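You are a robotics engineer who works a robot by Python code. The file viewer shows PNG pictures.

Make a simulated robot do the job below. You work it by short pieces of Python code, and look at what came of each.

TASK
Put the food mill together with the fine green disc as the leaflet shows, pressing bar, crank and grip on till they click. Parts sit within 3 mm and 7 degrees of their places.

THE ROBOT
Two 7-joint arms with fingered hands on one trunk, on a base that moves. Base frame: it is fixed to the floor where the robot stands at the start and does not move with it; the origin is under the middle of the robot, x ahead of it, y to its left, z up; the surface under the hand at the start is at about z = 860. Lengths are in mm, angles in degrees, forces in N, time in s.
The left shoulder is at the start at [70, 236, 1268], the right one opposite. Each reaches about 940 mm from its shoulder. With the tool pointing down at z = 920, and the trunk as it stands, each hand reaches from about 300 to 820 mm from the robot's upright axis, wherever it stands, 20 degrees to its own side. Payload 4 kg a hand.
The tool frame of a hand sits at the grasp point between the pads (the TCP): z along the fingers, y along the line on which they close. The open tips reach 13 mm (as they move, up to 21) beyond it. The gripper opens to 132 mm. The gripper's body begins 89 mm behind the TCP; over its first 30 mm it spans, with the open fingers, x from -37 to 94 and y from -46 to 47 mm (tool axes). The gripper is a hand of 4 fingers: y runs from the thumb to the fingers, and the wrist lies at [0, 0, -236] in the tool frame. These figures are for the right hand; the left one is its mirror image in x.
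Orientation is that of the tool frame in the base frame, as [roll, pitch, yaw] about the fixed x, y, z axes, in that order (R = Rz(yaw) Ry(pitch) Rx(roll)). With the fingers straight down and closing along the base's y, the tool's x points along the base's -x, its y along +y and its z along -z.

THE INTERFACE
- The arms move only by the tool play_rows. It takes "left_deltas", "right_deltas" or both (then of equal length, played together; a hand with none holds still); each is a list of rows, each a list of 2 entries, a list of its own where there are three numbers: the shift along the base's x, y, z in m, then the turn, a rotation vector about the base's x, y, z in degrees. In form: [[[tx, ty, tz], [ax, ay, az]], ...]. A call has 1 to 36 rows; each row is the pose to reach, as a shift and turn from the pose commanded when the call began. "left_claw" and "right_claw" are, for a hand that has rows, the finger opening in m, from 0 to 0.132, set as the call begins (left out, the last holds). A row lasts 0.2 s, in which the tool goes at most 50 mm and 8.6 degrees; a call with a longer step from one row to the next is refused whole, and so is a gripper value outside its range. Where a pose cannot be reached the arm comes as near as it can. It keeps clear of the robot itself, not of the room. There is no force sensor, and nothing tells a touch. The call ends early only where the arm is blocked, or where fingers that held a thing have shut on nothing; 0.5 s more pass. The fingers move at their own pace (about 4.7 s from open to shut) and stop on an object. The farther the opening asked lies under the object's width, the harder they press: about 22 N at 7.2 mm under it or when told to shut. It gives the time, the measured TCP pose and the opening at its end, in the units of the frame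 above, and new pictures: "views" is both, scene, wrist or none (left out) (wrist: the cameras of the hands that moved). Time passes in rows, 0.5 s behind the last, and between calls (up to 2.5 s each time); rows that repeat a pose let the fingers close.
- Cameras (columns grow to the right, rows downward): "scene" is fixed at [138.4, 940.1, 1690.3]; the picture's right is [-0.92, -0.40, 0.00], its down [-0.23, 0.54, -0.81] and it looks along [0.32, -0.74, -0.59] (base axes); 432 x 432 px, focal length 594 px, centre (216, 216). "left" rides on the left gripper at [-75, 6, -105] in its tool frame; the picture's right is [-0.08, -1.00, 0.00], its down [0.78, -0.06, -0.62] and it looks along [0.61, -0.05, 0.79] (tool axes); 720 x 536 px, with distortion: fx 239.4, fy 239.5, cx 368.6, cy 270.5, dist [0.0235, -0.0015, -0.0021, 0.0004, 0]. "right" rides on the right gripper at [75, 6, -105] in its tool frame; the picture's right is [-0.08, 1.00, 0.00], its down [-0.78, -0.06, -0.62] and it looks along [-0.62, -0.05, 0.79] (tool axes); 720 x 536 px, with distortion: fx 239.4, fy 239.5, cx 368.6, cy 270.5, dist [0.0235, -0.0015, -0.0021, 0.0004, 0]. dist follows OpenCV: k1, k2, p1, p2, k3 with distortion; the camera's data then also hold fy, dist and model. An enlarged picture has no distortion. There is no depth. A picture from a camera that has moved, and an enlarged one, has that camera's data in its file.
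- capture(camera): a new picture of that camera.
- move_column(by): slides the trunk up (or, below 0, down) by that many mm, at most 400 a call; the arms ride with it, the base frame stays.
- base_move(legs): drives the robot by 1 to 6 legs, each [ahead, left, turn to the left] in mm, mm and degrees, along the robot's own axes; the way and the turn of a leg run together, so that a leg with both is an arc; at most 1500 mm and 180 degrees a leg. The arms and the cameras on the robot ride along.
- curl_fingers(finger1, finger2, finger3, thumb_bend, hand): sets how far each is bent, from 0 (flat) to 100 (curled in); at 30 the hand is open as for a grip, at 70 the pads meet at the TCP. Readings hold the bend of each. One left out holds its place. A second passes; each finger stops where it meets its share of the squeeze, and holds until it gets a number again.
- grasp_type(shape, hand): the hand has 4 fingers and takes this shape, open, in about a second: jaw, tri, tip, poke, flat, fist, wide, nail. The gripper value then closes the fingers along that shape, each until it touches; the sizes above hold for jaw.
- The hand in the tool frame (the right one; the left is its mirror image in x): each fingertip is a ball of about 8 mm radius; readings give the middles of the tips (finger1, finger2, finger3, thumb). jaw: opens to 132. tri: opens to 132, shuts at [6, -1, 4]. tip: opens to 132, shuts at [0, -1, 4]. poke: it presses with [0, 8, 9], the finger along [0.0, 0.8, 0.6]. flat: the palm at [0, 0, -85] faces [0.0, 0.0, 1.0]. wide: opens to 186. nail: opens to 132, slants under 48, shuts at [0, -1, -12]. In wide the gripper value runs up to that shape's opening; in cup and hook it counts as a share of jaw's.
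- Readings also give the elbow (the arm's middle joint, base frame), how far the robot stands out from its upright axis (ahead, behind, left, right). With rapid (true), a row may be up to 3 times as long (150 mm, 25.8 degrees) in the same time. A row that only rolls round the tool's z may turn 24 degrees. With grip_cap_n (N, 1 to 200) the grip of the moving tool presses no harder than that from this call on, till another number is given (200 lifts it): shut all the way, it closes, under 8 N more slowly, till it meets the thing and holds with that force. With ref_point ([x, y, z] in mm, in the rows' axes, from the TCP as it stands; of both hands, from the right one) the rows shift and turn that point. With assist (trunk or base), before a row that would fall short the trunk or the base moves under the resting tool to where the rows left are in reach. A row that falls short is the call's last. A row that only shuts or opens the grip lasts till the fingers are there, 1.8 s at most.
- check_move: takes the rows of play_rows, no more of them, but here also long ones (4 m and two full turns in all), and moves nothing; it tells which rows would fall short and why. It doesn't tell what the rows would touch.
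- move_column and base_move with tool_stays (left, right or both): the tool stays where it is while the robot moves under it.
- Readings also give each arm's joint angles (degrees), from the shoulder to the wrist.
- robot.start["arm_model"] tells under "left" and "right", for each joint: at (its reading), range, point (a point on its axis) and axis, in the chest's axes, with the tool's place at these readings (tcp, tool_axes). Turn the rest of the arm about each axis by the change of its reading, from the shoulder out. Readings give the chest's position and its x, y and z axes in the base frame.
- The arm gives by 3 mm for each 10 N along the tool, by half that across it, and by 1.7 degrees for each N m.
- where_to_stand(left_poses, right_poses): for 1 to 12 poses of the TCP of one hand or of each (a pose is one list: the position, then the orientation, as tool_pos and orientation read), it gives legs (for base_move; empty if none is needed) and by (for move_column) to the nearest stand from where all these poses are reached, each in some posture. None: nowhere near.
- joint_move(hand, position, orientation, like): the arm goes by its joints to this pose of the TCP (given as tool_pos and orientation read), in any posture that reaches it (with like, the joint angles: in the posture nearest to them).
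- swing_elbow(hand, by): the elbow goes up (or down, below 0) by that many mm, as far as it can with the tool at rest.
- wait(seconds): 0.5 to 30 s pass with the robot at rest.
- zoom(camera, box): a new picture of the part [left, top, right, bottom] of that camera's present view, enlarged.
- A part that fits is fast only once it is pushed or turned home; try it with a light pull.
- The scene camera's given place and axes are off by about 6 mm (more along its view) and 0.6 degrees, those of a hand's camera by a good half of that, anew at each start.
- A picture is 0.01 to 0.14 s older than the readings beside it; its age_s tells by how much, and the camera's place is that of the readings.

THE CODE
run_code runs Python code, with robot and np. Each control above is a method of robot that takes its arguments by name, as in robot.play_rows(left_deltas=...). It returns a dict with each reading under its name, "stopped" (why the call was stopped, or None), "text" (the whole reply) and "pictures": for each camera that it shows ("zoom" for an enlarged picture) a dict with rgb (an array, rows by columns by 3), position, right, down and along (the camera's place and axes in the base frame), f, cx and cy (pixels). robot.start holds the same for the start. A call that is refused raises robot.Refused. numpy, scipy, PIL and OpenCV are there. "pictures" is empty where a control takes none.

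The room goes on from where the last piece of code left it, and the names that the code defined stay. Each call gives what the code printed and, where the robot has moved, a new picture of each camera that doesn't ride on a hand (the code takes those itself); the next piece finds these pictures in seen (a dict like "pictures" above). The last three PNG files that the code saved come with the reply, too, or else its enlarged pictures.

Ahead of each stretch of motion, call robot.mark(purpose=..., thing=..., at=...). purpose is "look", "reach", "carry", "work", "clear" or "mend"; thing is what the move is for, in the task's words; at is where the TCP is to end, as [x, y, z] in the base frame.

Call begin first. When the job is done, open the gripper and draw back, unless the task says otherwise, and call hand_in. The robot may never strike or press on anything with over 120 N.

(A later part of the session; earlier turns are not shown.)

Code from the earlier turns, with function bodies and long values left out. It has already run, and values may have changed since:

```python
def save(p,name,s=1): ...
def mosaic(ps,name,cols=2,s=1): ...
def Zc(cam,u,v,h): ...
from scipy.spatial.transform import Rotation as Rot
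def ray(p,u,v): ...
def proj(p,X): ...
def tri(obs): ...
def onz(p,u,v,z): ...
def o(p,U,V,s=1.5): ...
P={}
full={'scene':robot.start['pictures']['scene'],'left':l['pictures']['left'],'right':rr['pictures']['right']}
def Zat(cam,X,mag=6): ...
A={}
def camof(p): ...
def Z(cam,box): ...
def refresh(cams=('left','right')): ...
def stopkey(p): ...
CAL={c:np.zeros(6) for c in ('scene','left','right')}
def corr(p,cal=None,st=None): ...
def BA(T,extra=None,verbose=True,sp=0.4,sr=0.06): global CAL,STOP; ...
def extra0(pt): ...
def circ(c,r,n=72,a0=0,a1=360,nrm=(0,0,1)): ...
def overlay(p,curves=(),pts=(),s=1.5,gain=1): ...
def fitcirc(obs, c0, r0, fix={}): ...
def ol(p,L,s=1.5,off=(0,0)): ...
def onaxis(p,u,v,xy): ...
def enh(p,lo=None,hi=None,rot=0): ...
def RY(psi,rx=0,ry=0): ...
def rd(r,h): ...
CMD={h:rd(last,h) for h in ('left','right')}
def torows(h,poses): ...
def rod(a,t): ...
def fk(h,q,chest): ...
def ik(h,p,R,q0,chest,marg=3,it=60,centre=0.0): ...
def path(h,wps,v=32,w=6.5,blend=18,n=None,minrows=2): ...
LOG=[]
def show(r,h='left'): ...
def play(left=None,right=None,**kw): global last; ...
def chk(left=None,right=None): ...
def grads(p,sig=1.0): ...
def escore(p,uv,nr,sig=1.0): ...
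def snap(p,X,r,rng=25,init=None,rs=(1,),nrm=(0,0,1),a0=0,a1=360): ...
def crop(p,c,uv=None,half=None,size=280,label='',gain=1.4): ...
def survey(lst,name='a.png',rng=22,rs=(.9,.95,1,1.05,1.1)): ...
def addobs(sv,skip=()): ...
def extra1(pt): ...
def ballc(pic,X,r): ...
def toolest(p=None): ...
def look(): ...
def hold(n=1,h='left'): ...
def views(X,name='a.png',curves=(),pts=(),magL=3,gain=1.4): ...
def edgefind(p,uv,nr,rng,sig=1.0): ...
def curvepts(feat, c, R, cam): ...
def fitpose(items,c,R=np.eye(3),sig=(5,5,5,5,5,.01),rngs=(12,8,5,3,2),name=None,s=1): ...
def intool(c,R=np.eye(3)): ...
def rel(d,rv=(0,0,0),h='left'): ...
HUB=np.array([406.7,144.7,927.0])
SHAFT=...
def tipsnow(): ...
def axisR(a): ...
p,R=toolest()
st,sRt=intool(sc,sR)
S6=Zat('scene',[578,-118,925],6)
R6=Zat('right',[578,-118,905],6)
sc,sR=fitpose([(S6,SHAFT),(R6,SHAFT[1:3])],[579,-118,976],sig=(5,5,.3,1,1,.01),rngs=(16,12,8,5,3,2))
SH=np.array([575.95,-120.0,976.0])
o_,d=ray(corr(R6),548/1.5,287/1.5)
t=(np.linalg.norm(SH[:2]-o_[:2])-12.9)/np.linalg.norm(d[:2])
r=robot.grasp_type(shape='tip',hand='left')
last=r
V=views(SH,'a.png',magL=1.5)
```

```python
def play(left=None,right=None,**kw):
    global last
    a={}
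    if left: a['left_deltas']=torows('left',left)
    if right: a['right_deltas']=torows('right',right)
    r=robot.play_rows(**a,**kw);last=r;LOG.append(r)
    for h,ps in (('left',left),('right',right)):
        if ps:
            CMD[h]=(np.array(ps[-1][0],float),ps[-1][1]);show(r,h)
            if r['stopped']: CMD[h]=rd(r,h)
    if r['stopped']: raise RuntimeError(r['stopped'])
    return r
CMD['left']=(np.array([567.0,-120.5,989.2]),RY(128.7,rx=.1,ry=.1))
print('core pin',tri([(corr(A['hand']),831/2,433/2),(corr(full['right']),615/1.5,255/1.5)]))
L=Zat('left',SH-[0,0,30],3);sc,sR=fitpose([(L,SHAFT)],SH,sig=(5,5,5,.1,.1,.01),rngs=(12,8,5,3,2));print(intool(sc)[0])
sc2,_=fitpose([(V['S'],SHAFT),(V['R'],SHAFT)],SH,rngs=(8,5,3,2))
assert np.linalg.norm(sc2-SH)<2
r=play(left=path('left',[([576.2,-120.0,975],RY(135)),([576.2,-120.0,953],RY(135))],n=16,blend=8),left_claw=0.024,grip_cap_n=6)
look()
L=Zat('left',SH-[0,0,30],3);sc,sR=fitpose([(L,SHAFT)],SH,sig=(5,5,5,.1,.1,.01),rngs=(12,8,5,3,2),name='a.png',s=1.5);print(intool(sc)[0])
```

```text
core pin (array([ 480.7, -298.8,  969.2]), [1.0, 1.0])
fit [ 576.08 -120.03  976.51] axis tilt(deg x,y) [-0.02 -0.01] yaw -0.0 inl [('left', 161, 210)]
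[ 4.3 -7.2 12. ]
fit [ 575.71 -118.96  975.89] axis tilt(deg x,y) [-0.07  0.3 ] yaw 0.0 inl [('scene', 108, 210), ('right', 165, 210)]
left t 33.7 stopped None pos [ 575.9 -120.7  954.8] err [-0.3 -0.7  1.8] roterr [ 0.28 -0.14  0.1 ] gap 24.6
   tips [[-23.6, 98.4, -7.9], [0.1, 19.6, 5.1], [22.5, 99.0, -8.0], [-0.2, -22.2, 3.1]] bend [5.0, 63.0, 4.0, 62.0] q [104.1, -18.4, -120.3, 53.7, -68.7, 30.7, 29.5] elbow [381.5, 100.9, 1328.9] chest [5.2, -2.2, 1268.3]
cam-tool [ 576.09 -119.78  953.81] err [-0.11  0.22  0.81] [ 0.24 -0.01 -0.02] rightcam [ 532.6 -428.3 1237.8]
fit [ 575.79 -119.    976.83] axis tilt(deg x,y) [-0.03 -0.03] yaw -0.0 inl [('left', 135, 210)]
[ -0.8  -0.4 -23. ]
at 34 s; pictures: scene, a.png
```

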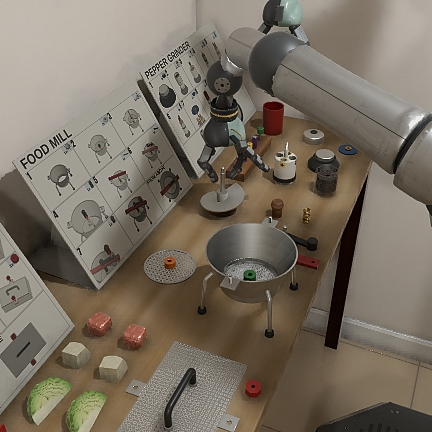

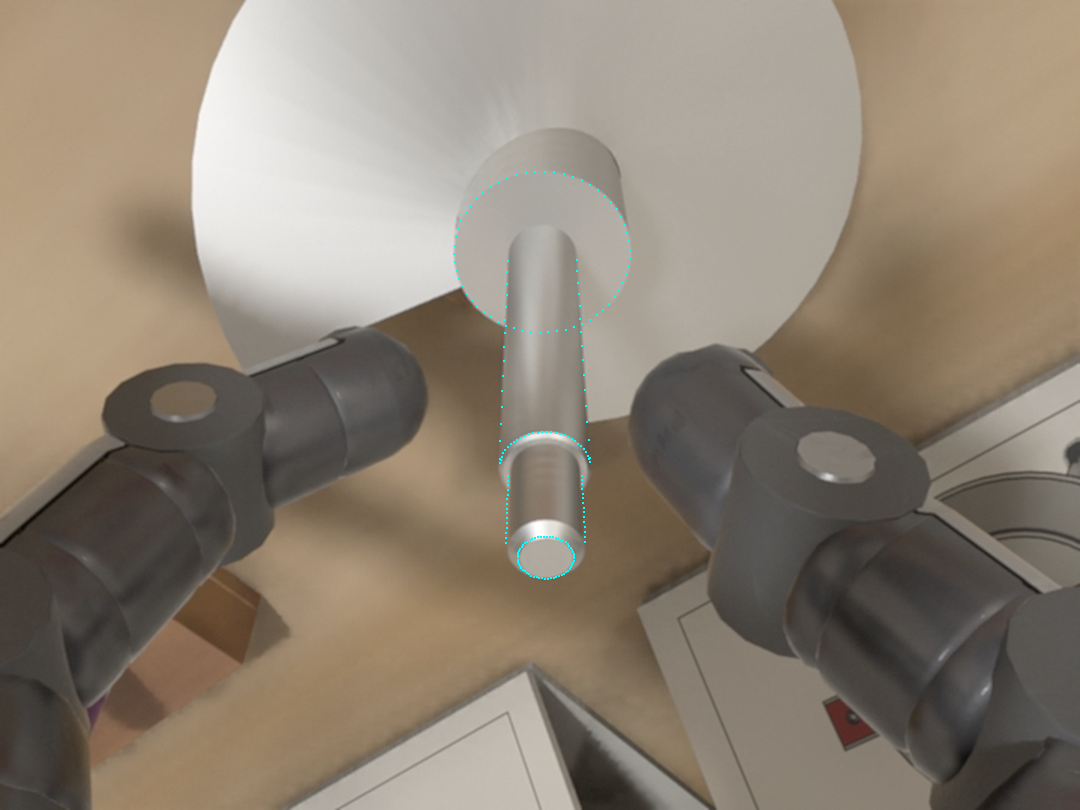

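```python
p,R=toolest()
R6=Zat('right',p-[0,0,5],6);S6=Zat('scene',p-[0,0,5],6);L6=Zat('left',p-[0,0,-5],4)
def alignpic(pic,feats,c,Rr=np.eye(3)):
    # shift this picture's camera (across its view) so that the model at c matches
    cc,_=fitpose([(pic,feats)],c,Rr,sig=(2,2,.02,.01,.01,.01),rngs=(8,5,3,2))
    q=corr(pic);q['position']=q['position']-(cc-c);q['cam']='fixed';return q
CAL['fixed']=np.zeros(6)
tt=[p+R@np.array(t) for t in ([0,20,5.2],[0,-22,2.8])]
cr=[]
for pic in (R6,S6,L6):
    q=alignpic(pic,SHAFT,sc)
    uv=np.vstack([proj(q,circ(t,r_,216,nrm=t-q['position'])) for t,r_ in zip(tt,(7.6,9.5))]+[proj(q,circ(sc,2.8))])
    cr.append(crop(q,proj(q,p),uv,half=110 if pic is not L6 else 300,size=700,gain=1.8))
mosaic(cr,'a.png')
```

```text
fit [ 575.43 -120.27  976.83] axis tilt(deg x,y) [-0.  0.] yaw -0.0 inl [('right', 138, 210)]
fit [ 575.2  -118.18  976.83] axis tilt(deg x,y) [-0.  0.] yaw -0.0 inl [('scene', 164, 210)]
fit [ 575.8  -118.95  976.83] axis tilt(deg x,y) [-0. -0.] yaw 0.0 inl [('left', 119, 210)]
at 34 s; pictures: a.png
```

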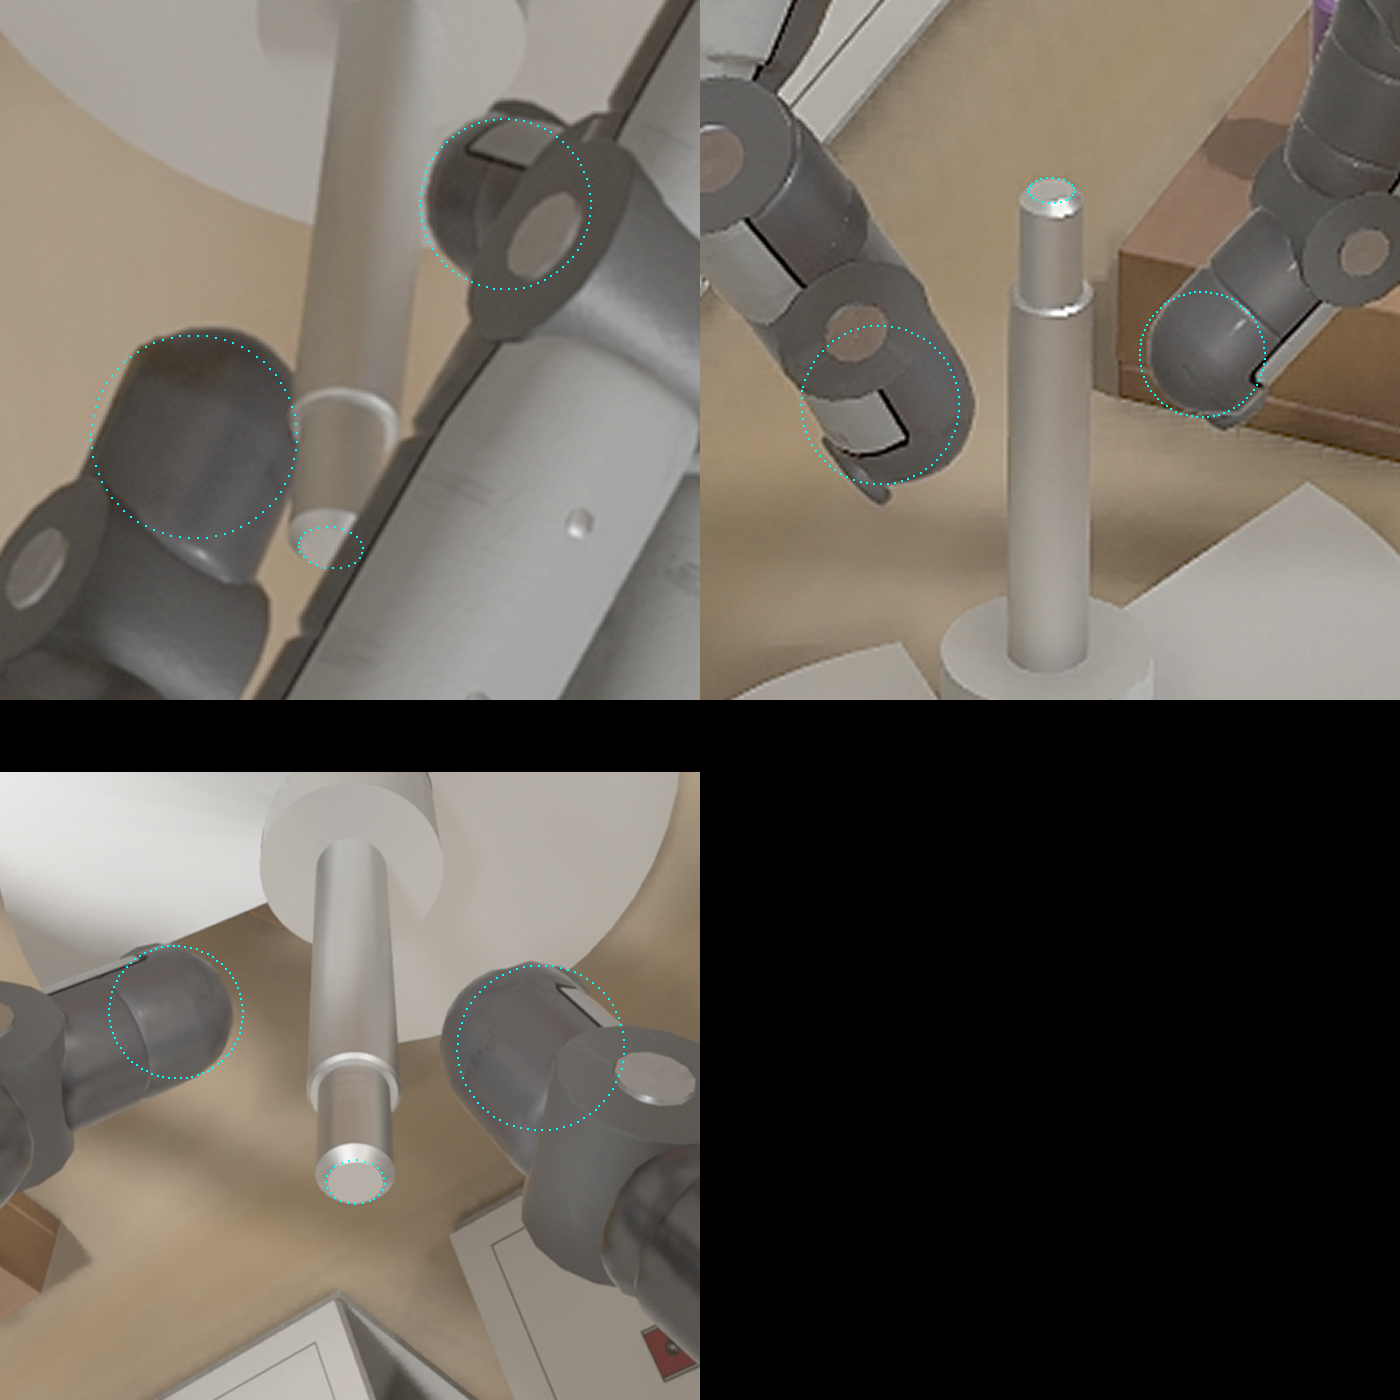

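```python
Rt=CMD['left'][1]
r=play(left=path('left',[rel(Rt@np.array([-1.0,-1.8,1.5]))],v=10))
look()
L=Zat('left',SH-[0,0,30],3);sc,sR=fitpose([(L,SHAFT)],SH,sig=(5,5,5,.1,.1,.01),rngs=(12,8,5,3,2));st=intool(sc)[0];print(st)
if abs(st[0]-.2)<0.5 and abs(st[1]-1.5)<1:
    r=play(left=hold(1),left_claw=0.0,grip_cap_n=6)
    look()
    V=views(SH-[0,0,30],'b.png',magL=3)
    sc,sR=fitpose([(V['L'],SHAFT)],sc,sig=(5,5,2,5,5,.01),rngs=(18,12,8,5,3,2),name='a.png');st,sRt=intool(sc,sR);print(st,np.degrees(sRt[:2,2]))
```

```text
left t 34.6 stopped None pos [ 577.  -119.6  952. ] err [ 0.23 -1.58  0.5 ] roterr [ 0.28 -0.14  0.1 ] gap 24.6
   tips [[-23.0, 97.5, -7.5], [0.1, 19.6, 5.1], [22.5, 99.0, -8.0], [-0.2, -22.2, 3.1]] bend [5.0, 63.0, 4.0, 62.0] q [104.0, -18.2, -120.3, 53.9, -68.7, 30.5, 29.4] elbow [385.2, 100.6, 1333.4] chest [5.3, -2.1, 1268.3]
cam-tool [ 577.44 -118.2   951.91] err [ 0.68 -0.18  0.41] [ 0.25 -0.02  0.04] rightcam [ 532.7 -428.2 1237.8]
fit [ 576.31 -119.21  975.7 ] axis tilt(deg x,y) [-0.02 -0.02] yaw -0.0 inl [('left', 135, 210)]
[ -0.2   1.4 -23.8]
left t 36.1 stopped None pos [ 576.9 -119.9  951.6] err [ 0.13 -1.88  0.1 ] roterr [ 0.28 -0.14  0.1 ] gap 7.5
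   tips [[-23.2, 94.6, -6.0], [0.6, 10.1, 4.9], [22.8, 89.0, -1.2], [0.2, -13.4, 2.5]] bend [9.0, 69.0, 14.0, 67.0] q [104.0, -18.2, -120.3, 53.9, -68.7, 30.5, 29.4] elbow [384.5, 99.6, 1328.6] chest [5.4, -2.3, 1268.3]
cam-tool [ 577.31 -118.49  951.48] err [ 0.54 -0.47 -0.02] [ 0.26 -0.01  0.02] rightcam [ 532.8 -428.3 1237.6]
fit [ 576.15 -119.23  975.7 ] axis tilt(deg x,y) [-0.31 -0.26] yaw -0.0 inl [('left', 130, 210)]
[ -0.4   1.3 -24.2] [-0.2  0.2]
at 36 s; pictures: scene, b.png, a.png
```

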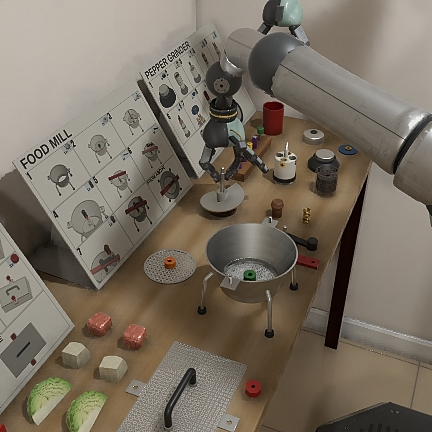

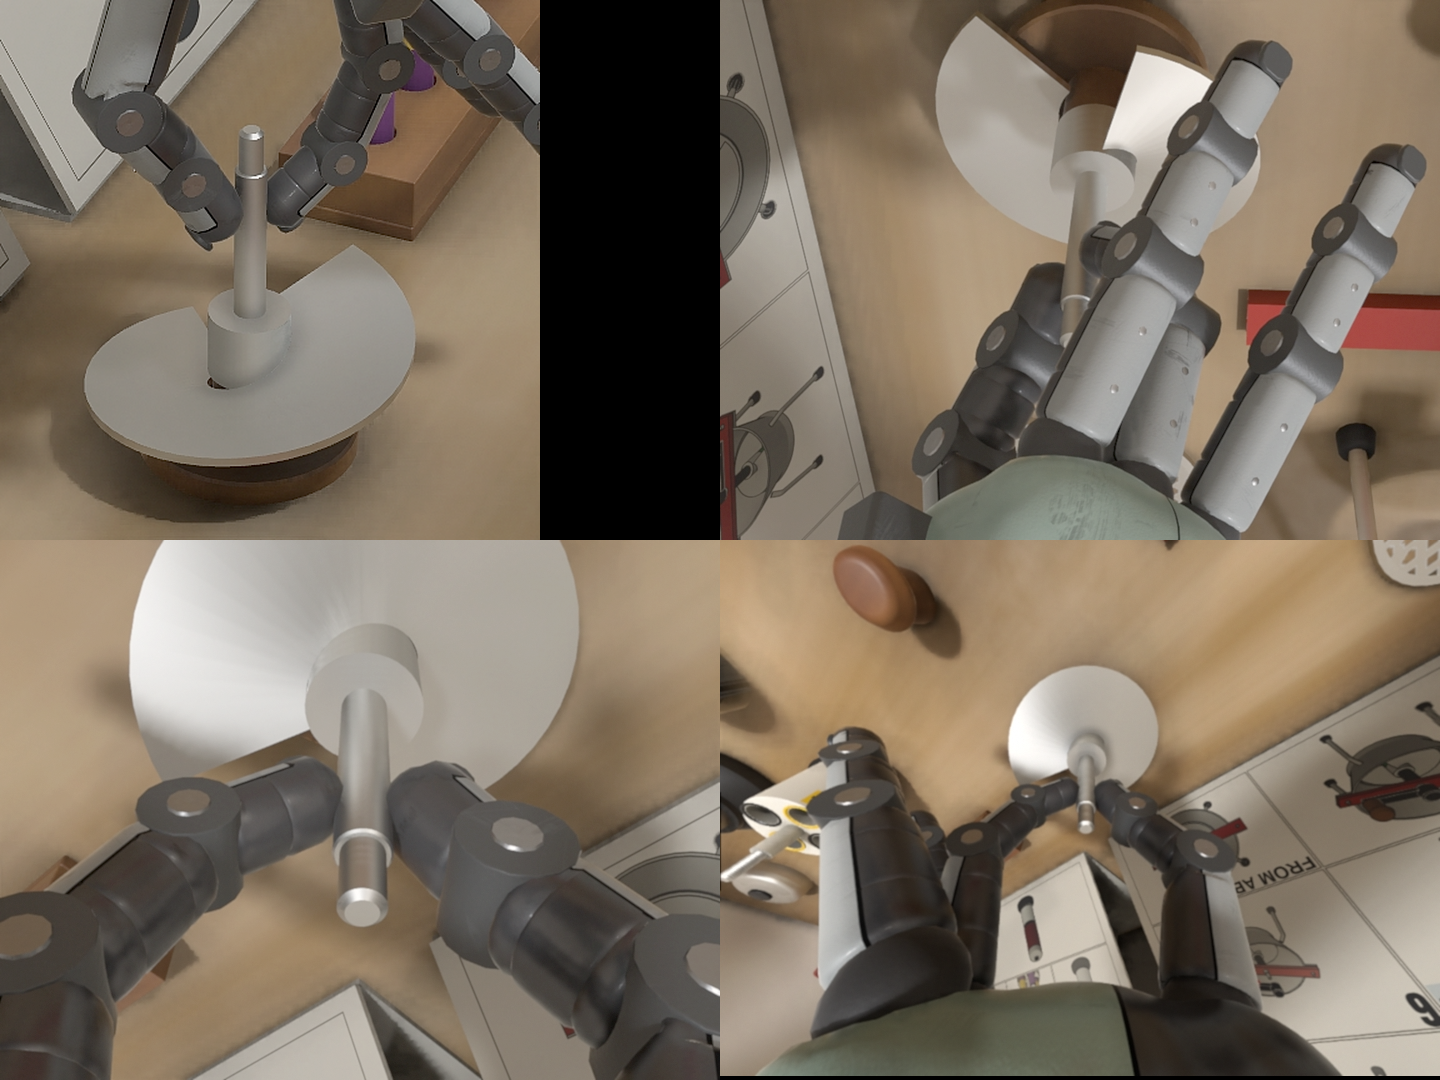

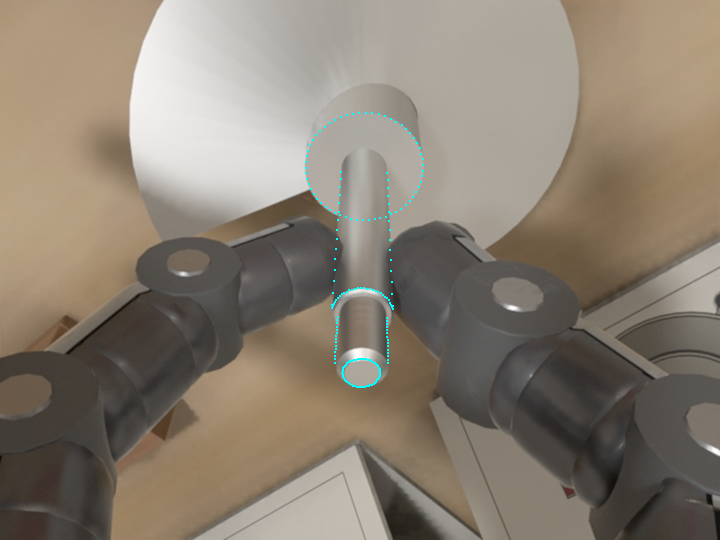

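```python
robot.mark(purpose='carry',thing='blade shaft',at=[408,144.7,990])
r=play(left=path('left',[rel([0,0,30])],v=7))
look();p,R=toolest()
V=views(p-[0,0,45],'b.png',magL=2.5)
sc,sR=fitpose([(V['L'],SHAFT)],p+R@st,R@sRt,rngs=(16,12,8,5,3,2),name='a.png');st2,sRt2=intool(sc,sR);print(st2,np.degrees(sRt2[:2,2]))
```

```text
left t 37.7 stopped None pos [ 576.6 -119.3  981.7] err [-0.17 -1.28  0.2 ] roterr [ 0.28 -0.14  0.1 ] gap 7.1
   tips [[-22.8, 78.2, 4.0], [0.6, 10.1, 4.9], [22.6, 78.1, 3.5], [0.2, -13.4, 2.5]] bend [26.0, 69.0, 26.0, 68.0] q [107.0, -17.9, -119.0, 54.1, -70.8, 32.6, 28.5] elbow [382.7, 102.4, 1347.5] chest [5.3, -2.2, 1268.3]
cam-tool [ 577.33 -117.89  981.1 ] err [ 0.56  0.13 -0.4 ] [ 0.21 -0.08  0.02] rightcam [ 532.6 -428.2 1237.8]
fit [ 575.21 -118.54 1004.99] axis tilt(deg x,y) [-2.28  0.06] yaw -0.0 inl [('left', 144, 210)]
[ -1.1   1.9 -23.9] [-1.8  1.4]
at 38 s; pictures: scene, b.png, a.png
```

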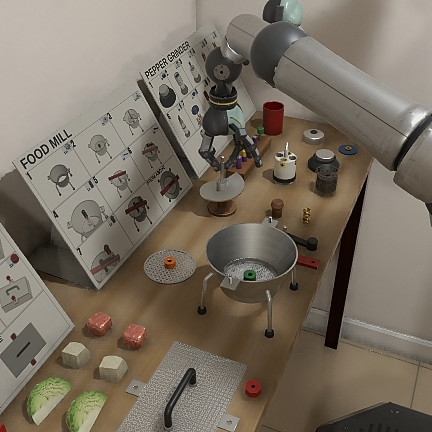

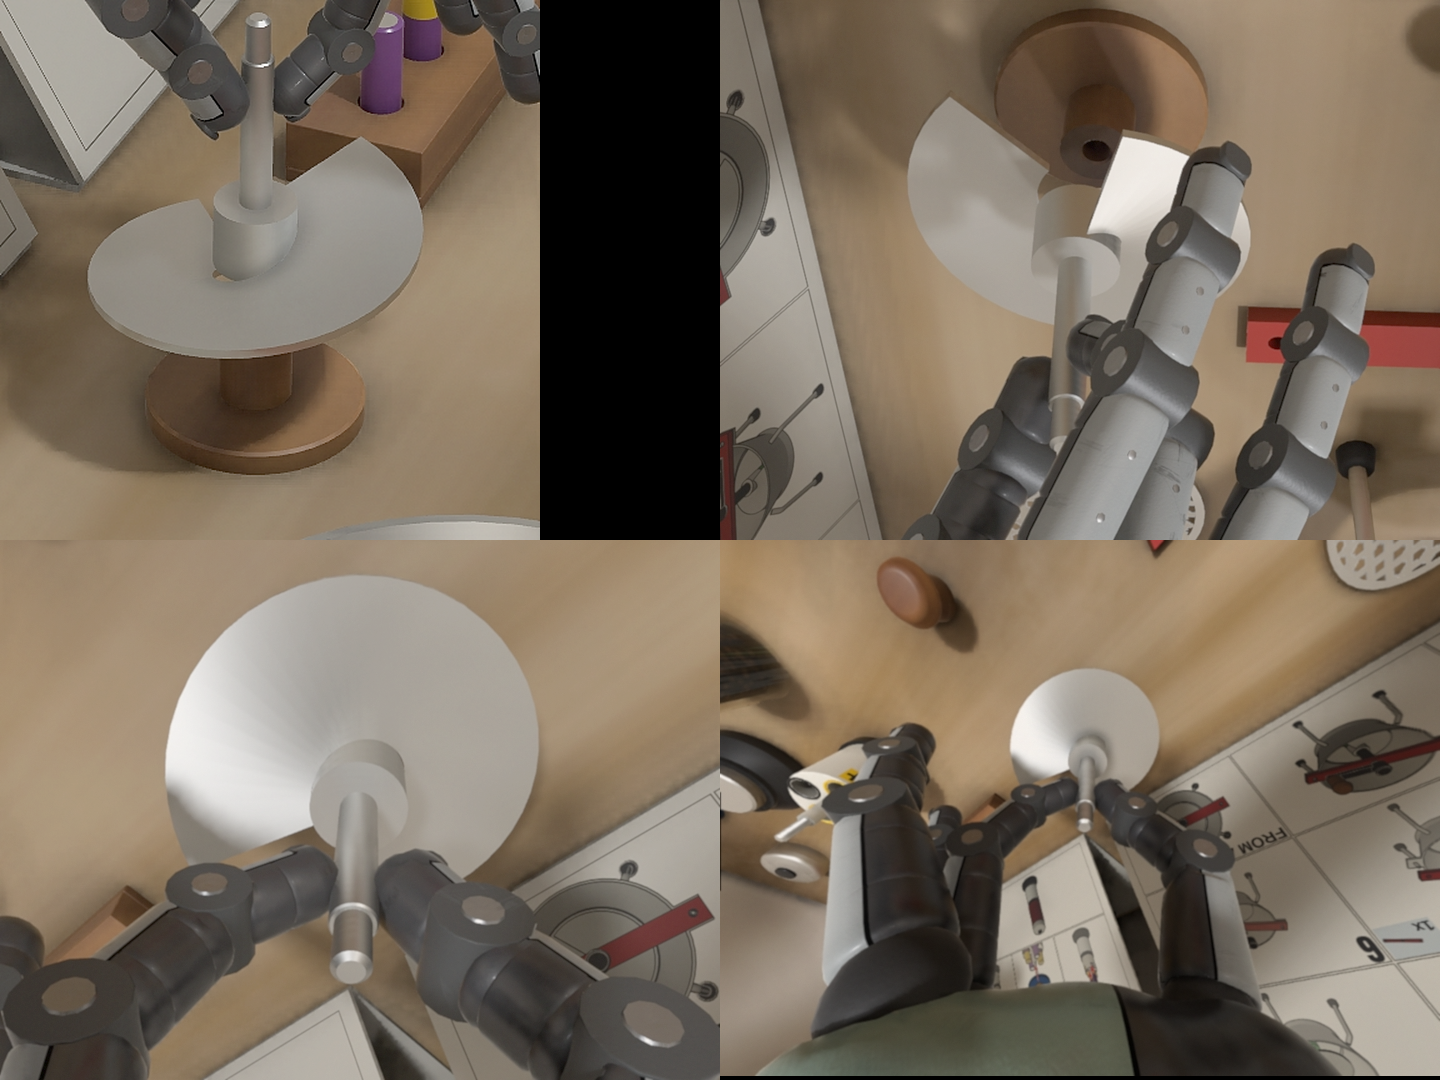

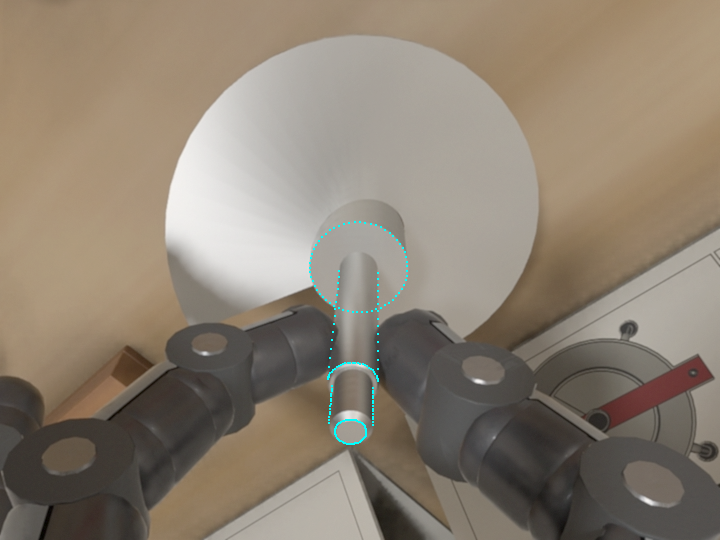

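```python
st,sRt=st2,sRt2
def upright(psi,axis_t):
    Rb=RY(psi);return axisR(Rb@axis_t).T@Rb
Rg=upright(88,sRt[:,2])
top=np.array([HUB[0],HUB[1]-1.0,927+88.2+21])
tgt=top-Rg@st;print(tgt)
pl=path('left',[([545,-65,1095],RY(122)),([tgt[0],tgt[1],1095],Rg),(tgt,Rg)],v=19,blend=14)
print(len(pl));assert chk(left=pl)
r=play(left=pl)
look();p,R=toolest()
V=views(p-[0,0,30],'b.png',magL=2.3)
sc,sR=fitpose([(V['L'],SHAFT)],p+R@st,R@sRt,rngs=(16,12,8,5,3,2));st2,sRt2=intool(sc,sR);print(st2,np.degrees(sRt2[:2,2]),'pin',sc-100*sR[:,2])
sc2,sR2=fitpose([(V['S'],SHAFT),(V['R'],SHAFT)],sc,sR,rngs=(8,5,3,2),name='a.png');print('pin',sc2-100*sR2[:,2])
```

```text
[ 408.   143.3 1012.2]
27
left t 44.1 stopped None pos [ 407.6  143.7 1013.2] err [-0.39  0.4   0.95] roterr [-0.05 -0.07  0.22] gap 7.2
   tips [[-22.8, 78.2, 4.0], [0.6, 10.1, 4.9], [22.6, 78.1, 3.5], [0.2, -13.4, 2.5]] bend [26.0, 69.0, 26.0, 68.0] q [124.4, 31.1, -119.1, 128.0, -66.2, 18.2, 1.1] elbow [337.8, 390.9, 1431.8] chest [4.8, -0.9, 1268.4]
cam-tool [ 409.06  143.3  1012.92] err [ 1.07 -0.    0.68] [0.01 0.19 0.29] rightcam [ 532.6 -427.8 1237.9]
fit [ 407.55  144.4  1037.52] axis tilt(deg x,y) [-0.28  0.95] yaw -46.72 inl [('left', 108, 210)]
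[ -1.8   2.2 -24.5] [-2.7  1.9] pin [408.  142.7 937.5]
fit [ 406.64  144.29 1036.2 ] axis tilt(deg x,y) [0.14 0.8 ] yaw -46.72 inl [('scene', 157, 210), ('right', 171, 210)]
pin [406.4 142.9 936.2]
at 44 s; pictures: scene, b.png, a.png
```

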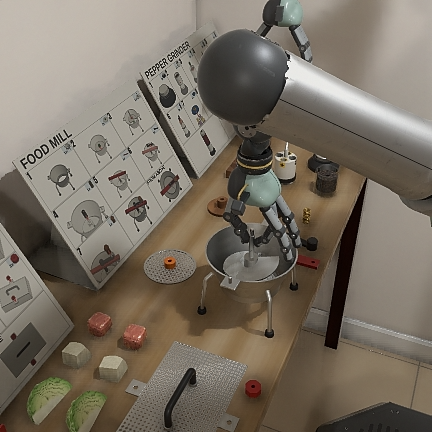

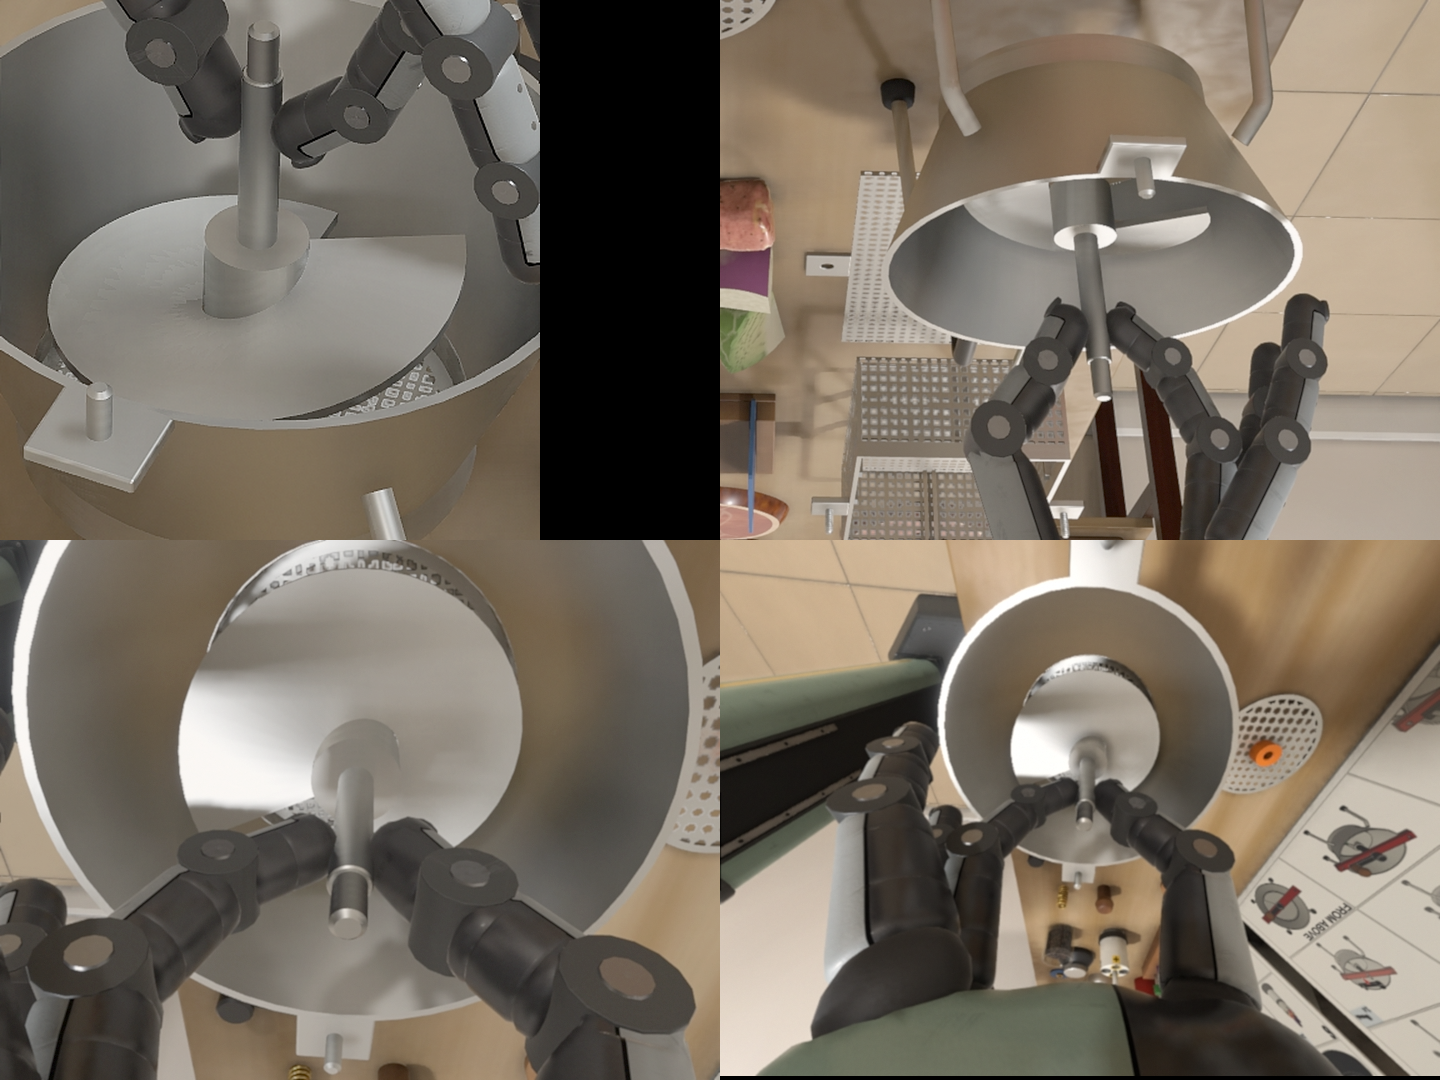

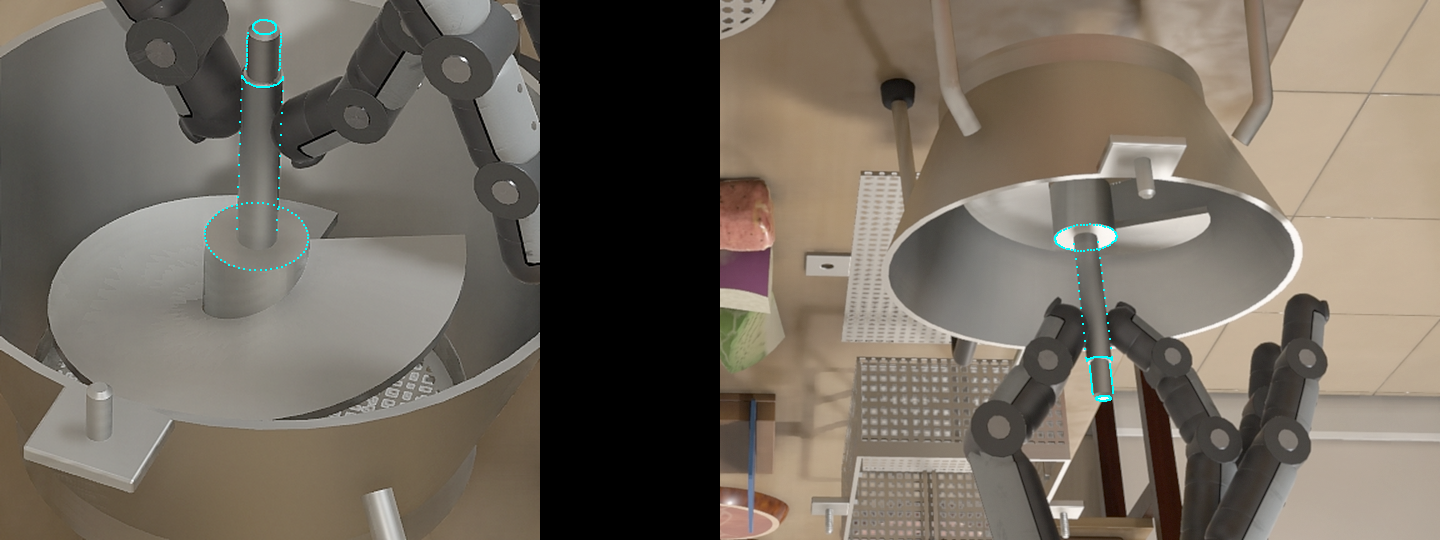

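```python
r=play(left=path('left',[rel([.3,.9,-5],[.7,0,0]),rel([.3,.9,-18.5],[.7,0,0])],v=4.5,blend=1.5))
look();p,R=toolest()
V=views(p-[0,0,30],'b.png',magL=2.3)
sc,sR=fitpose([(V['L'],SHAFT)],p+R@st2,R@sRt2,rngs=(16,12,8,5,3,2));st3,sRt3=intool(sc,sR);print(st3,np.degrees(sRt3[:2,2]),'pin',sc-100*sR[:,2])
sc2,sR2=fitpose([(V['S'],SHAFT),(V['R'],SHAFT)],sc,sR,rngs=(8,5,3,2));print('pin',sc2-100*sR2[:,2])
```

```text
left t 45.9 stopped None pos [408.9 143.7 994.2] err [ 0.61 -0.5   0.45] roterr [-0.25  0.11  0.03] gap 7.2
   tips [[-22.8, 78.2, 4.0], [0.6, 10.1, 4.9], [22.6, 78.1, 3.5], [0.2, -13.4, 2.5]] bend [26.0, 69.0, 26.0, 68.0] q [122.0, 30.3, -120.2, 127.6, -65.7, 15.6, 0.7] elbow [344.1, 386.1, 1422.4] chest [4.8, -0.8, 1268.5]
cam-tool [407.92 143.74 993.49] err [-0.36 -0.46 -0.25] [-0.34  0.23 -0.07] rightcam [ 532.6 -427.7 1237.9]
fit [ 406.82  143.45 1015.99] axis tilt(deg x,y) [0.42 0.09] yaw -47.09 inl [('left', 116, 210)]
[ -0.5   1.7 -22.4] [-2.2  1.2] pin [406.1 143.3 916. ]
fit [ 407.21  145.19 1017.34] axis tilt(deg x,y) [0.53 0.64] yaw -47.09 inl [('scene', 155, 210), ('right', 177, 210)]
pin [406.3 144.1 917.3]
at 46 s; pictures: scene, b.png
```

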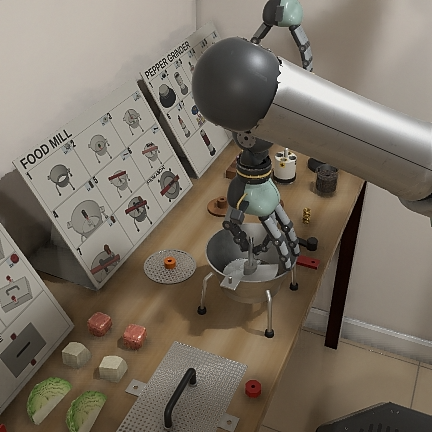

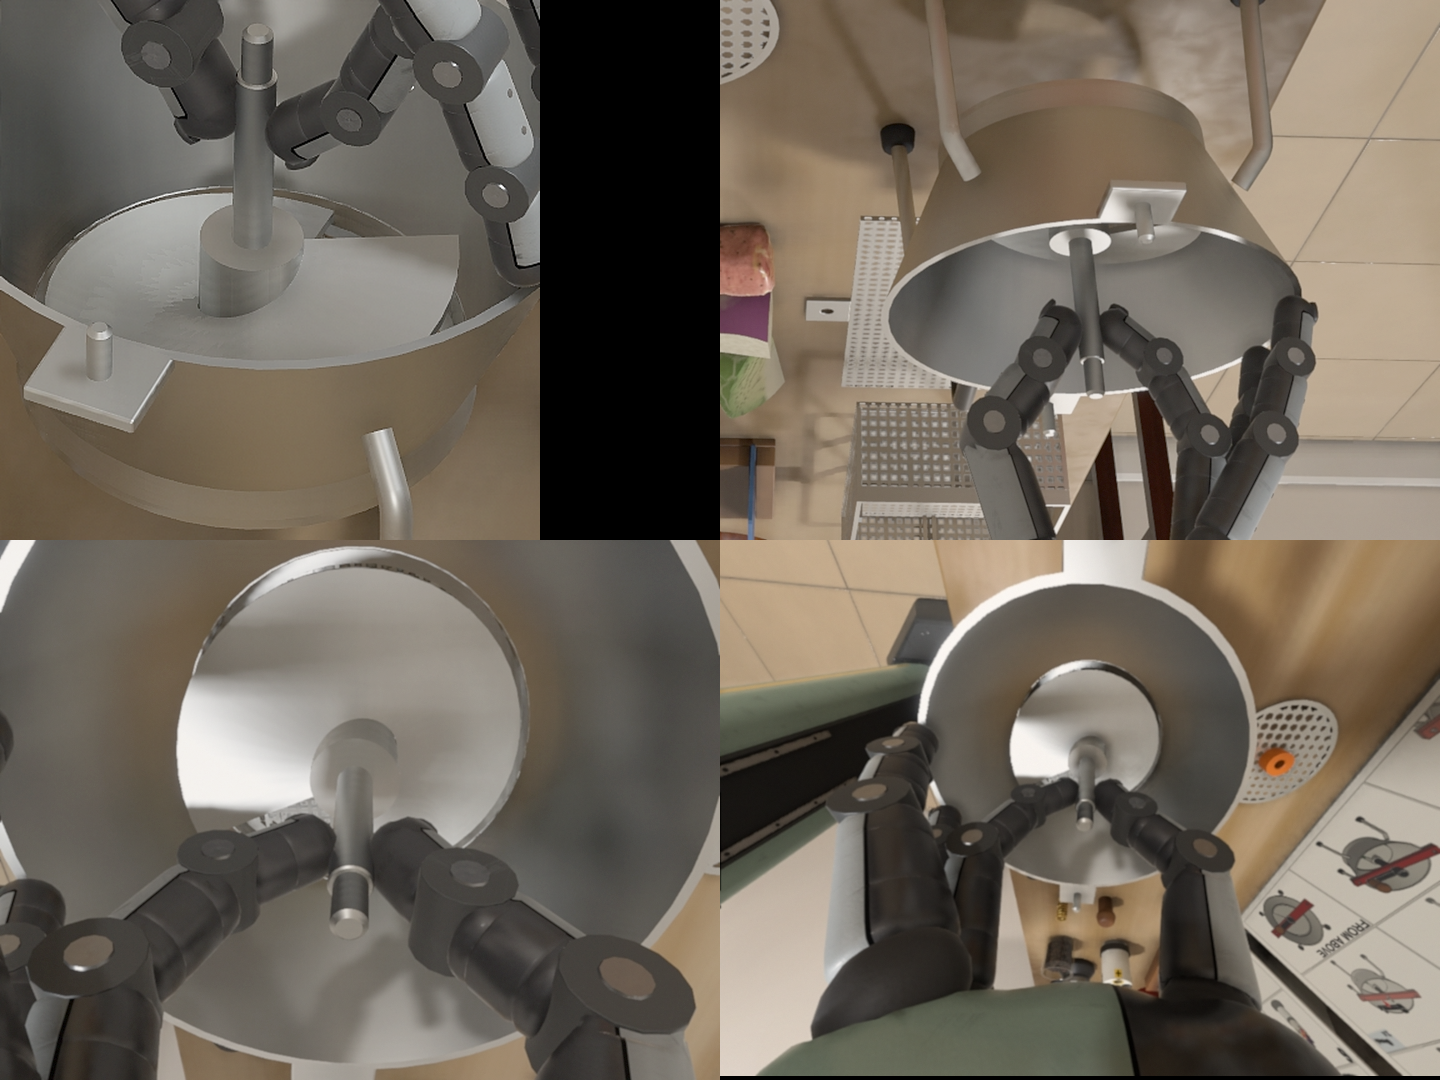

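```python
robot.mark(purpose='clear',thing='blade shaft',at=[408,144,1045])
r=play(left=[rel([0,0,-1])]*3,left_claw=0.032)
look();p,R=toolest()
V=views(p-[0,0,30],'b.png',magL=2.3)
sc,sR=fitpose([(V['L'],SHAFT)],sc2-[0,0,2.5],sR2,rngs=(16,12,8,5,3,2))
sc2,sR2=fitpose([(V['S'],SHAFT),(V['R'],SHAFT)],sc2-[0,0,2.5],sR2,rngs=(12,8,5,3,2),name='a.png');print('pin',sc2-100*sR2[:,2])
Sp=Zat('scene',P['spring']-[0,0,17],6);Rp=Zat('right',P['spring']-[0,0,17],6)
cv=np.vstack([circ(P['spring'],8.7,144),circ(P['spring']-[0,0,33.7],8.7,144)])
mosaic([crop(q,proj(corr(q),P['spring']-[0,0,17]),proj(corr(q),cv),half=80,size=600) for q in (Sp,Rp)],'c.png')
```

```text
left t 47.0 stopped None pos [408.8 143.6 993.8] err [ 0.51 -0.6   1.05] roterr [-0.25  0.11  0.03] gap 20.2
   tips [[-22.2, 84.8, -0.7], [-0.3, 18.5, 5.9], [23.0, 85.3, 1.6], [0.2, -20.5, 4.4]] bend [19.0, 64.0, 20.0, 64.0] q [122.0, 30.3, -120.2, 127.5, -65.7, 15.5, 0.7] elbow [345.4, 387.2, 1418.7] chest [4.7, -0.9, 1268.4]
cam-tool [406.84 143.47 994.04] err [-1.45 -0.73  1.3 ] [-0.22  0.22  0.01] rightcam [ 532.6 -427.8 1237.8]
fit [ 405.55  142.98 1015.4 ] axis tilt(deg x,y) [-0.14 -0.14] yaw -47.09 inl [('left', 130, 210)]
fit [ 406.7   144.32 1014.88] axis tilt(deg x,y) [-0.06 -0.  ] yaw -47.09 inl [('scene', 160, 210), ('right', 176, 210)]
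pin [406.8 144.3 914.9]
at 47 s; pictures: scene, b.png, a.png, c.png
```

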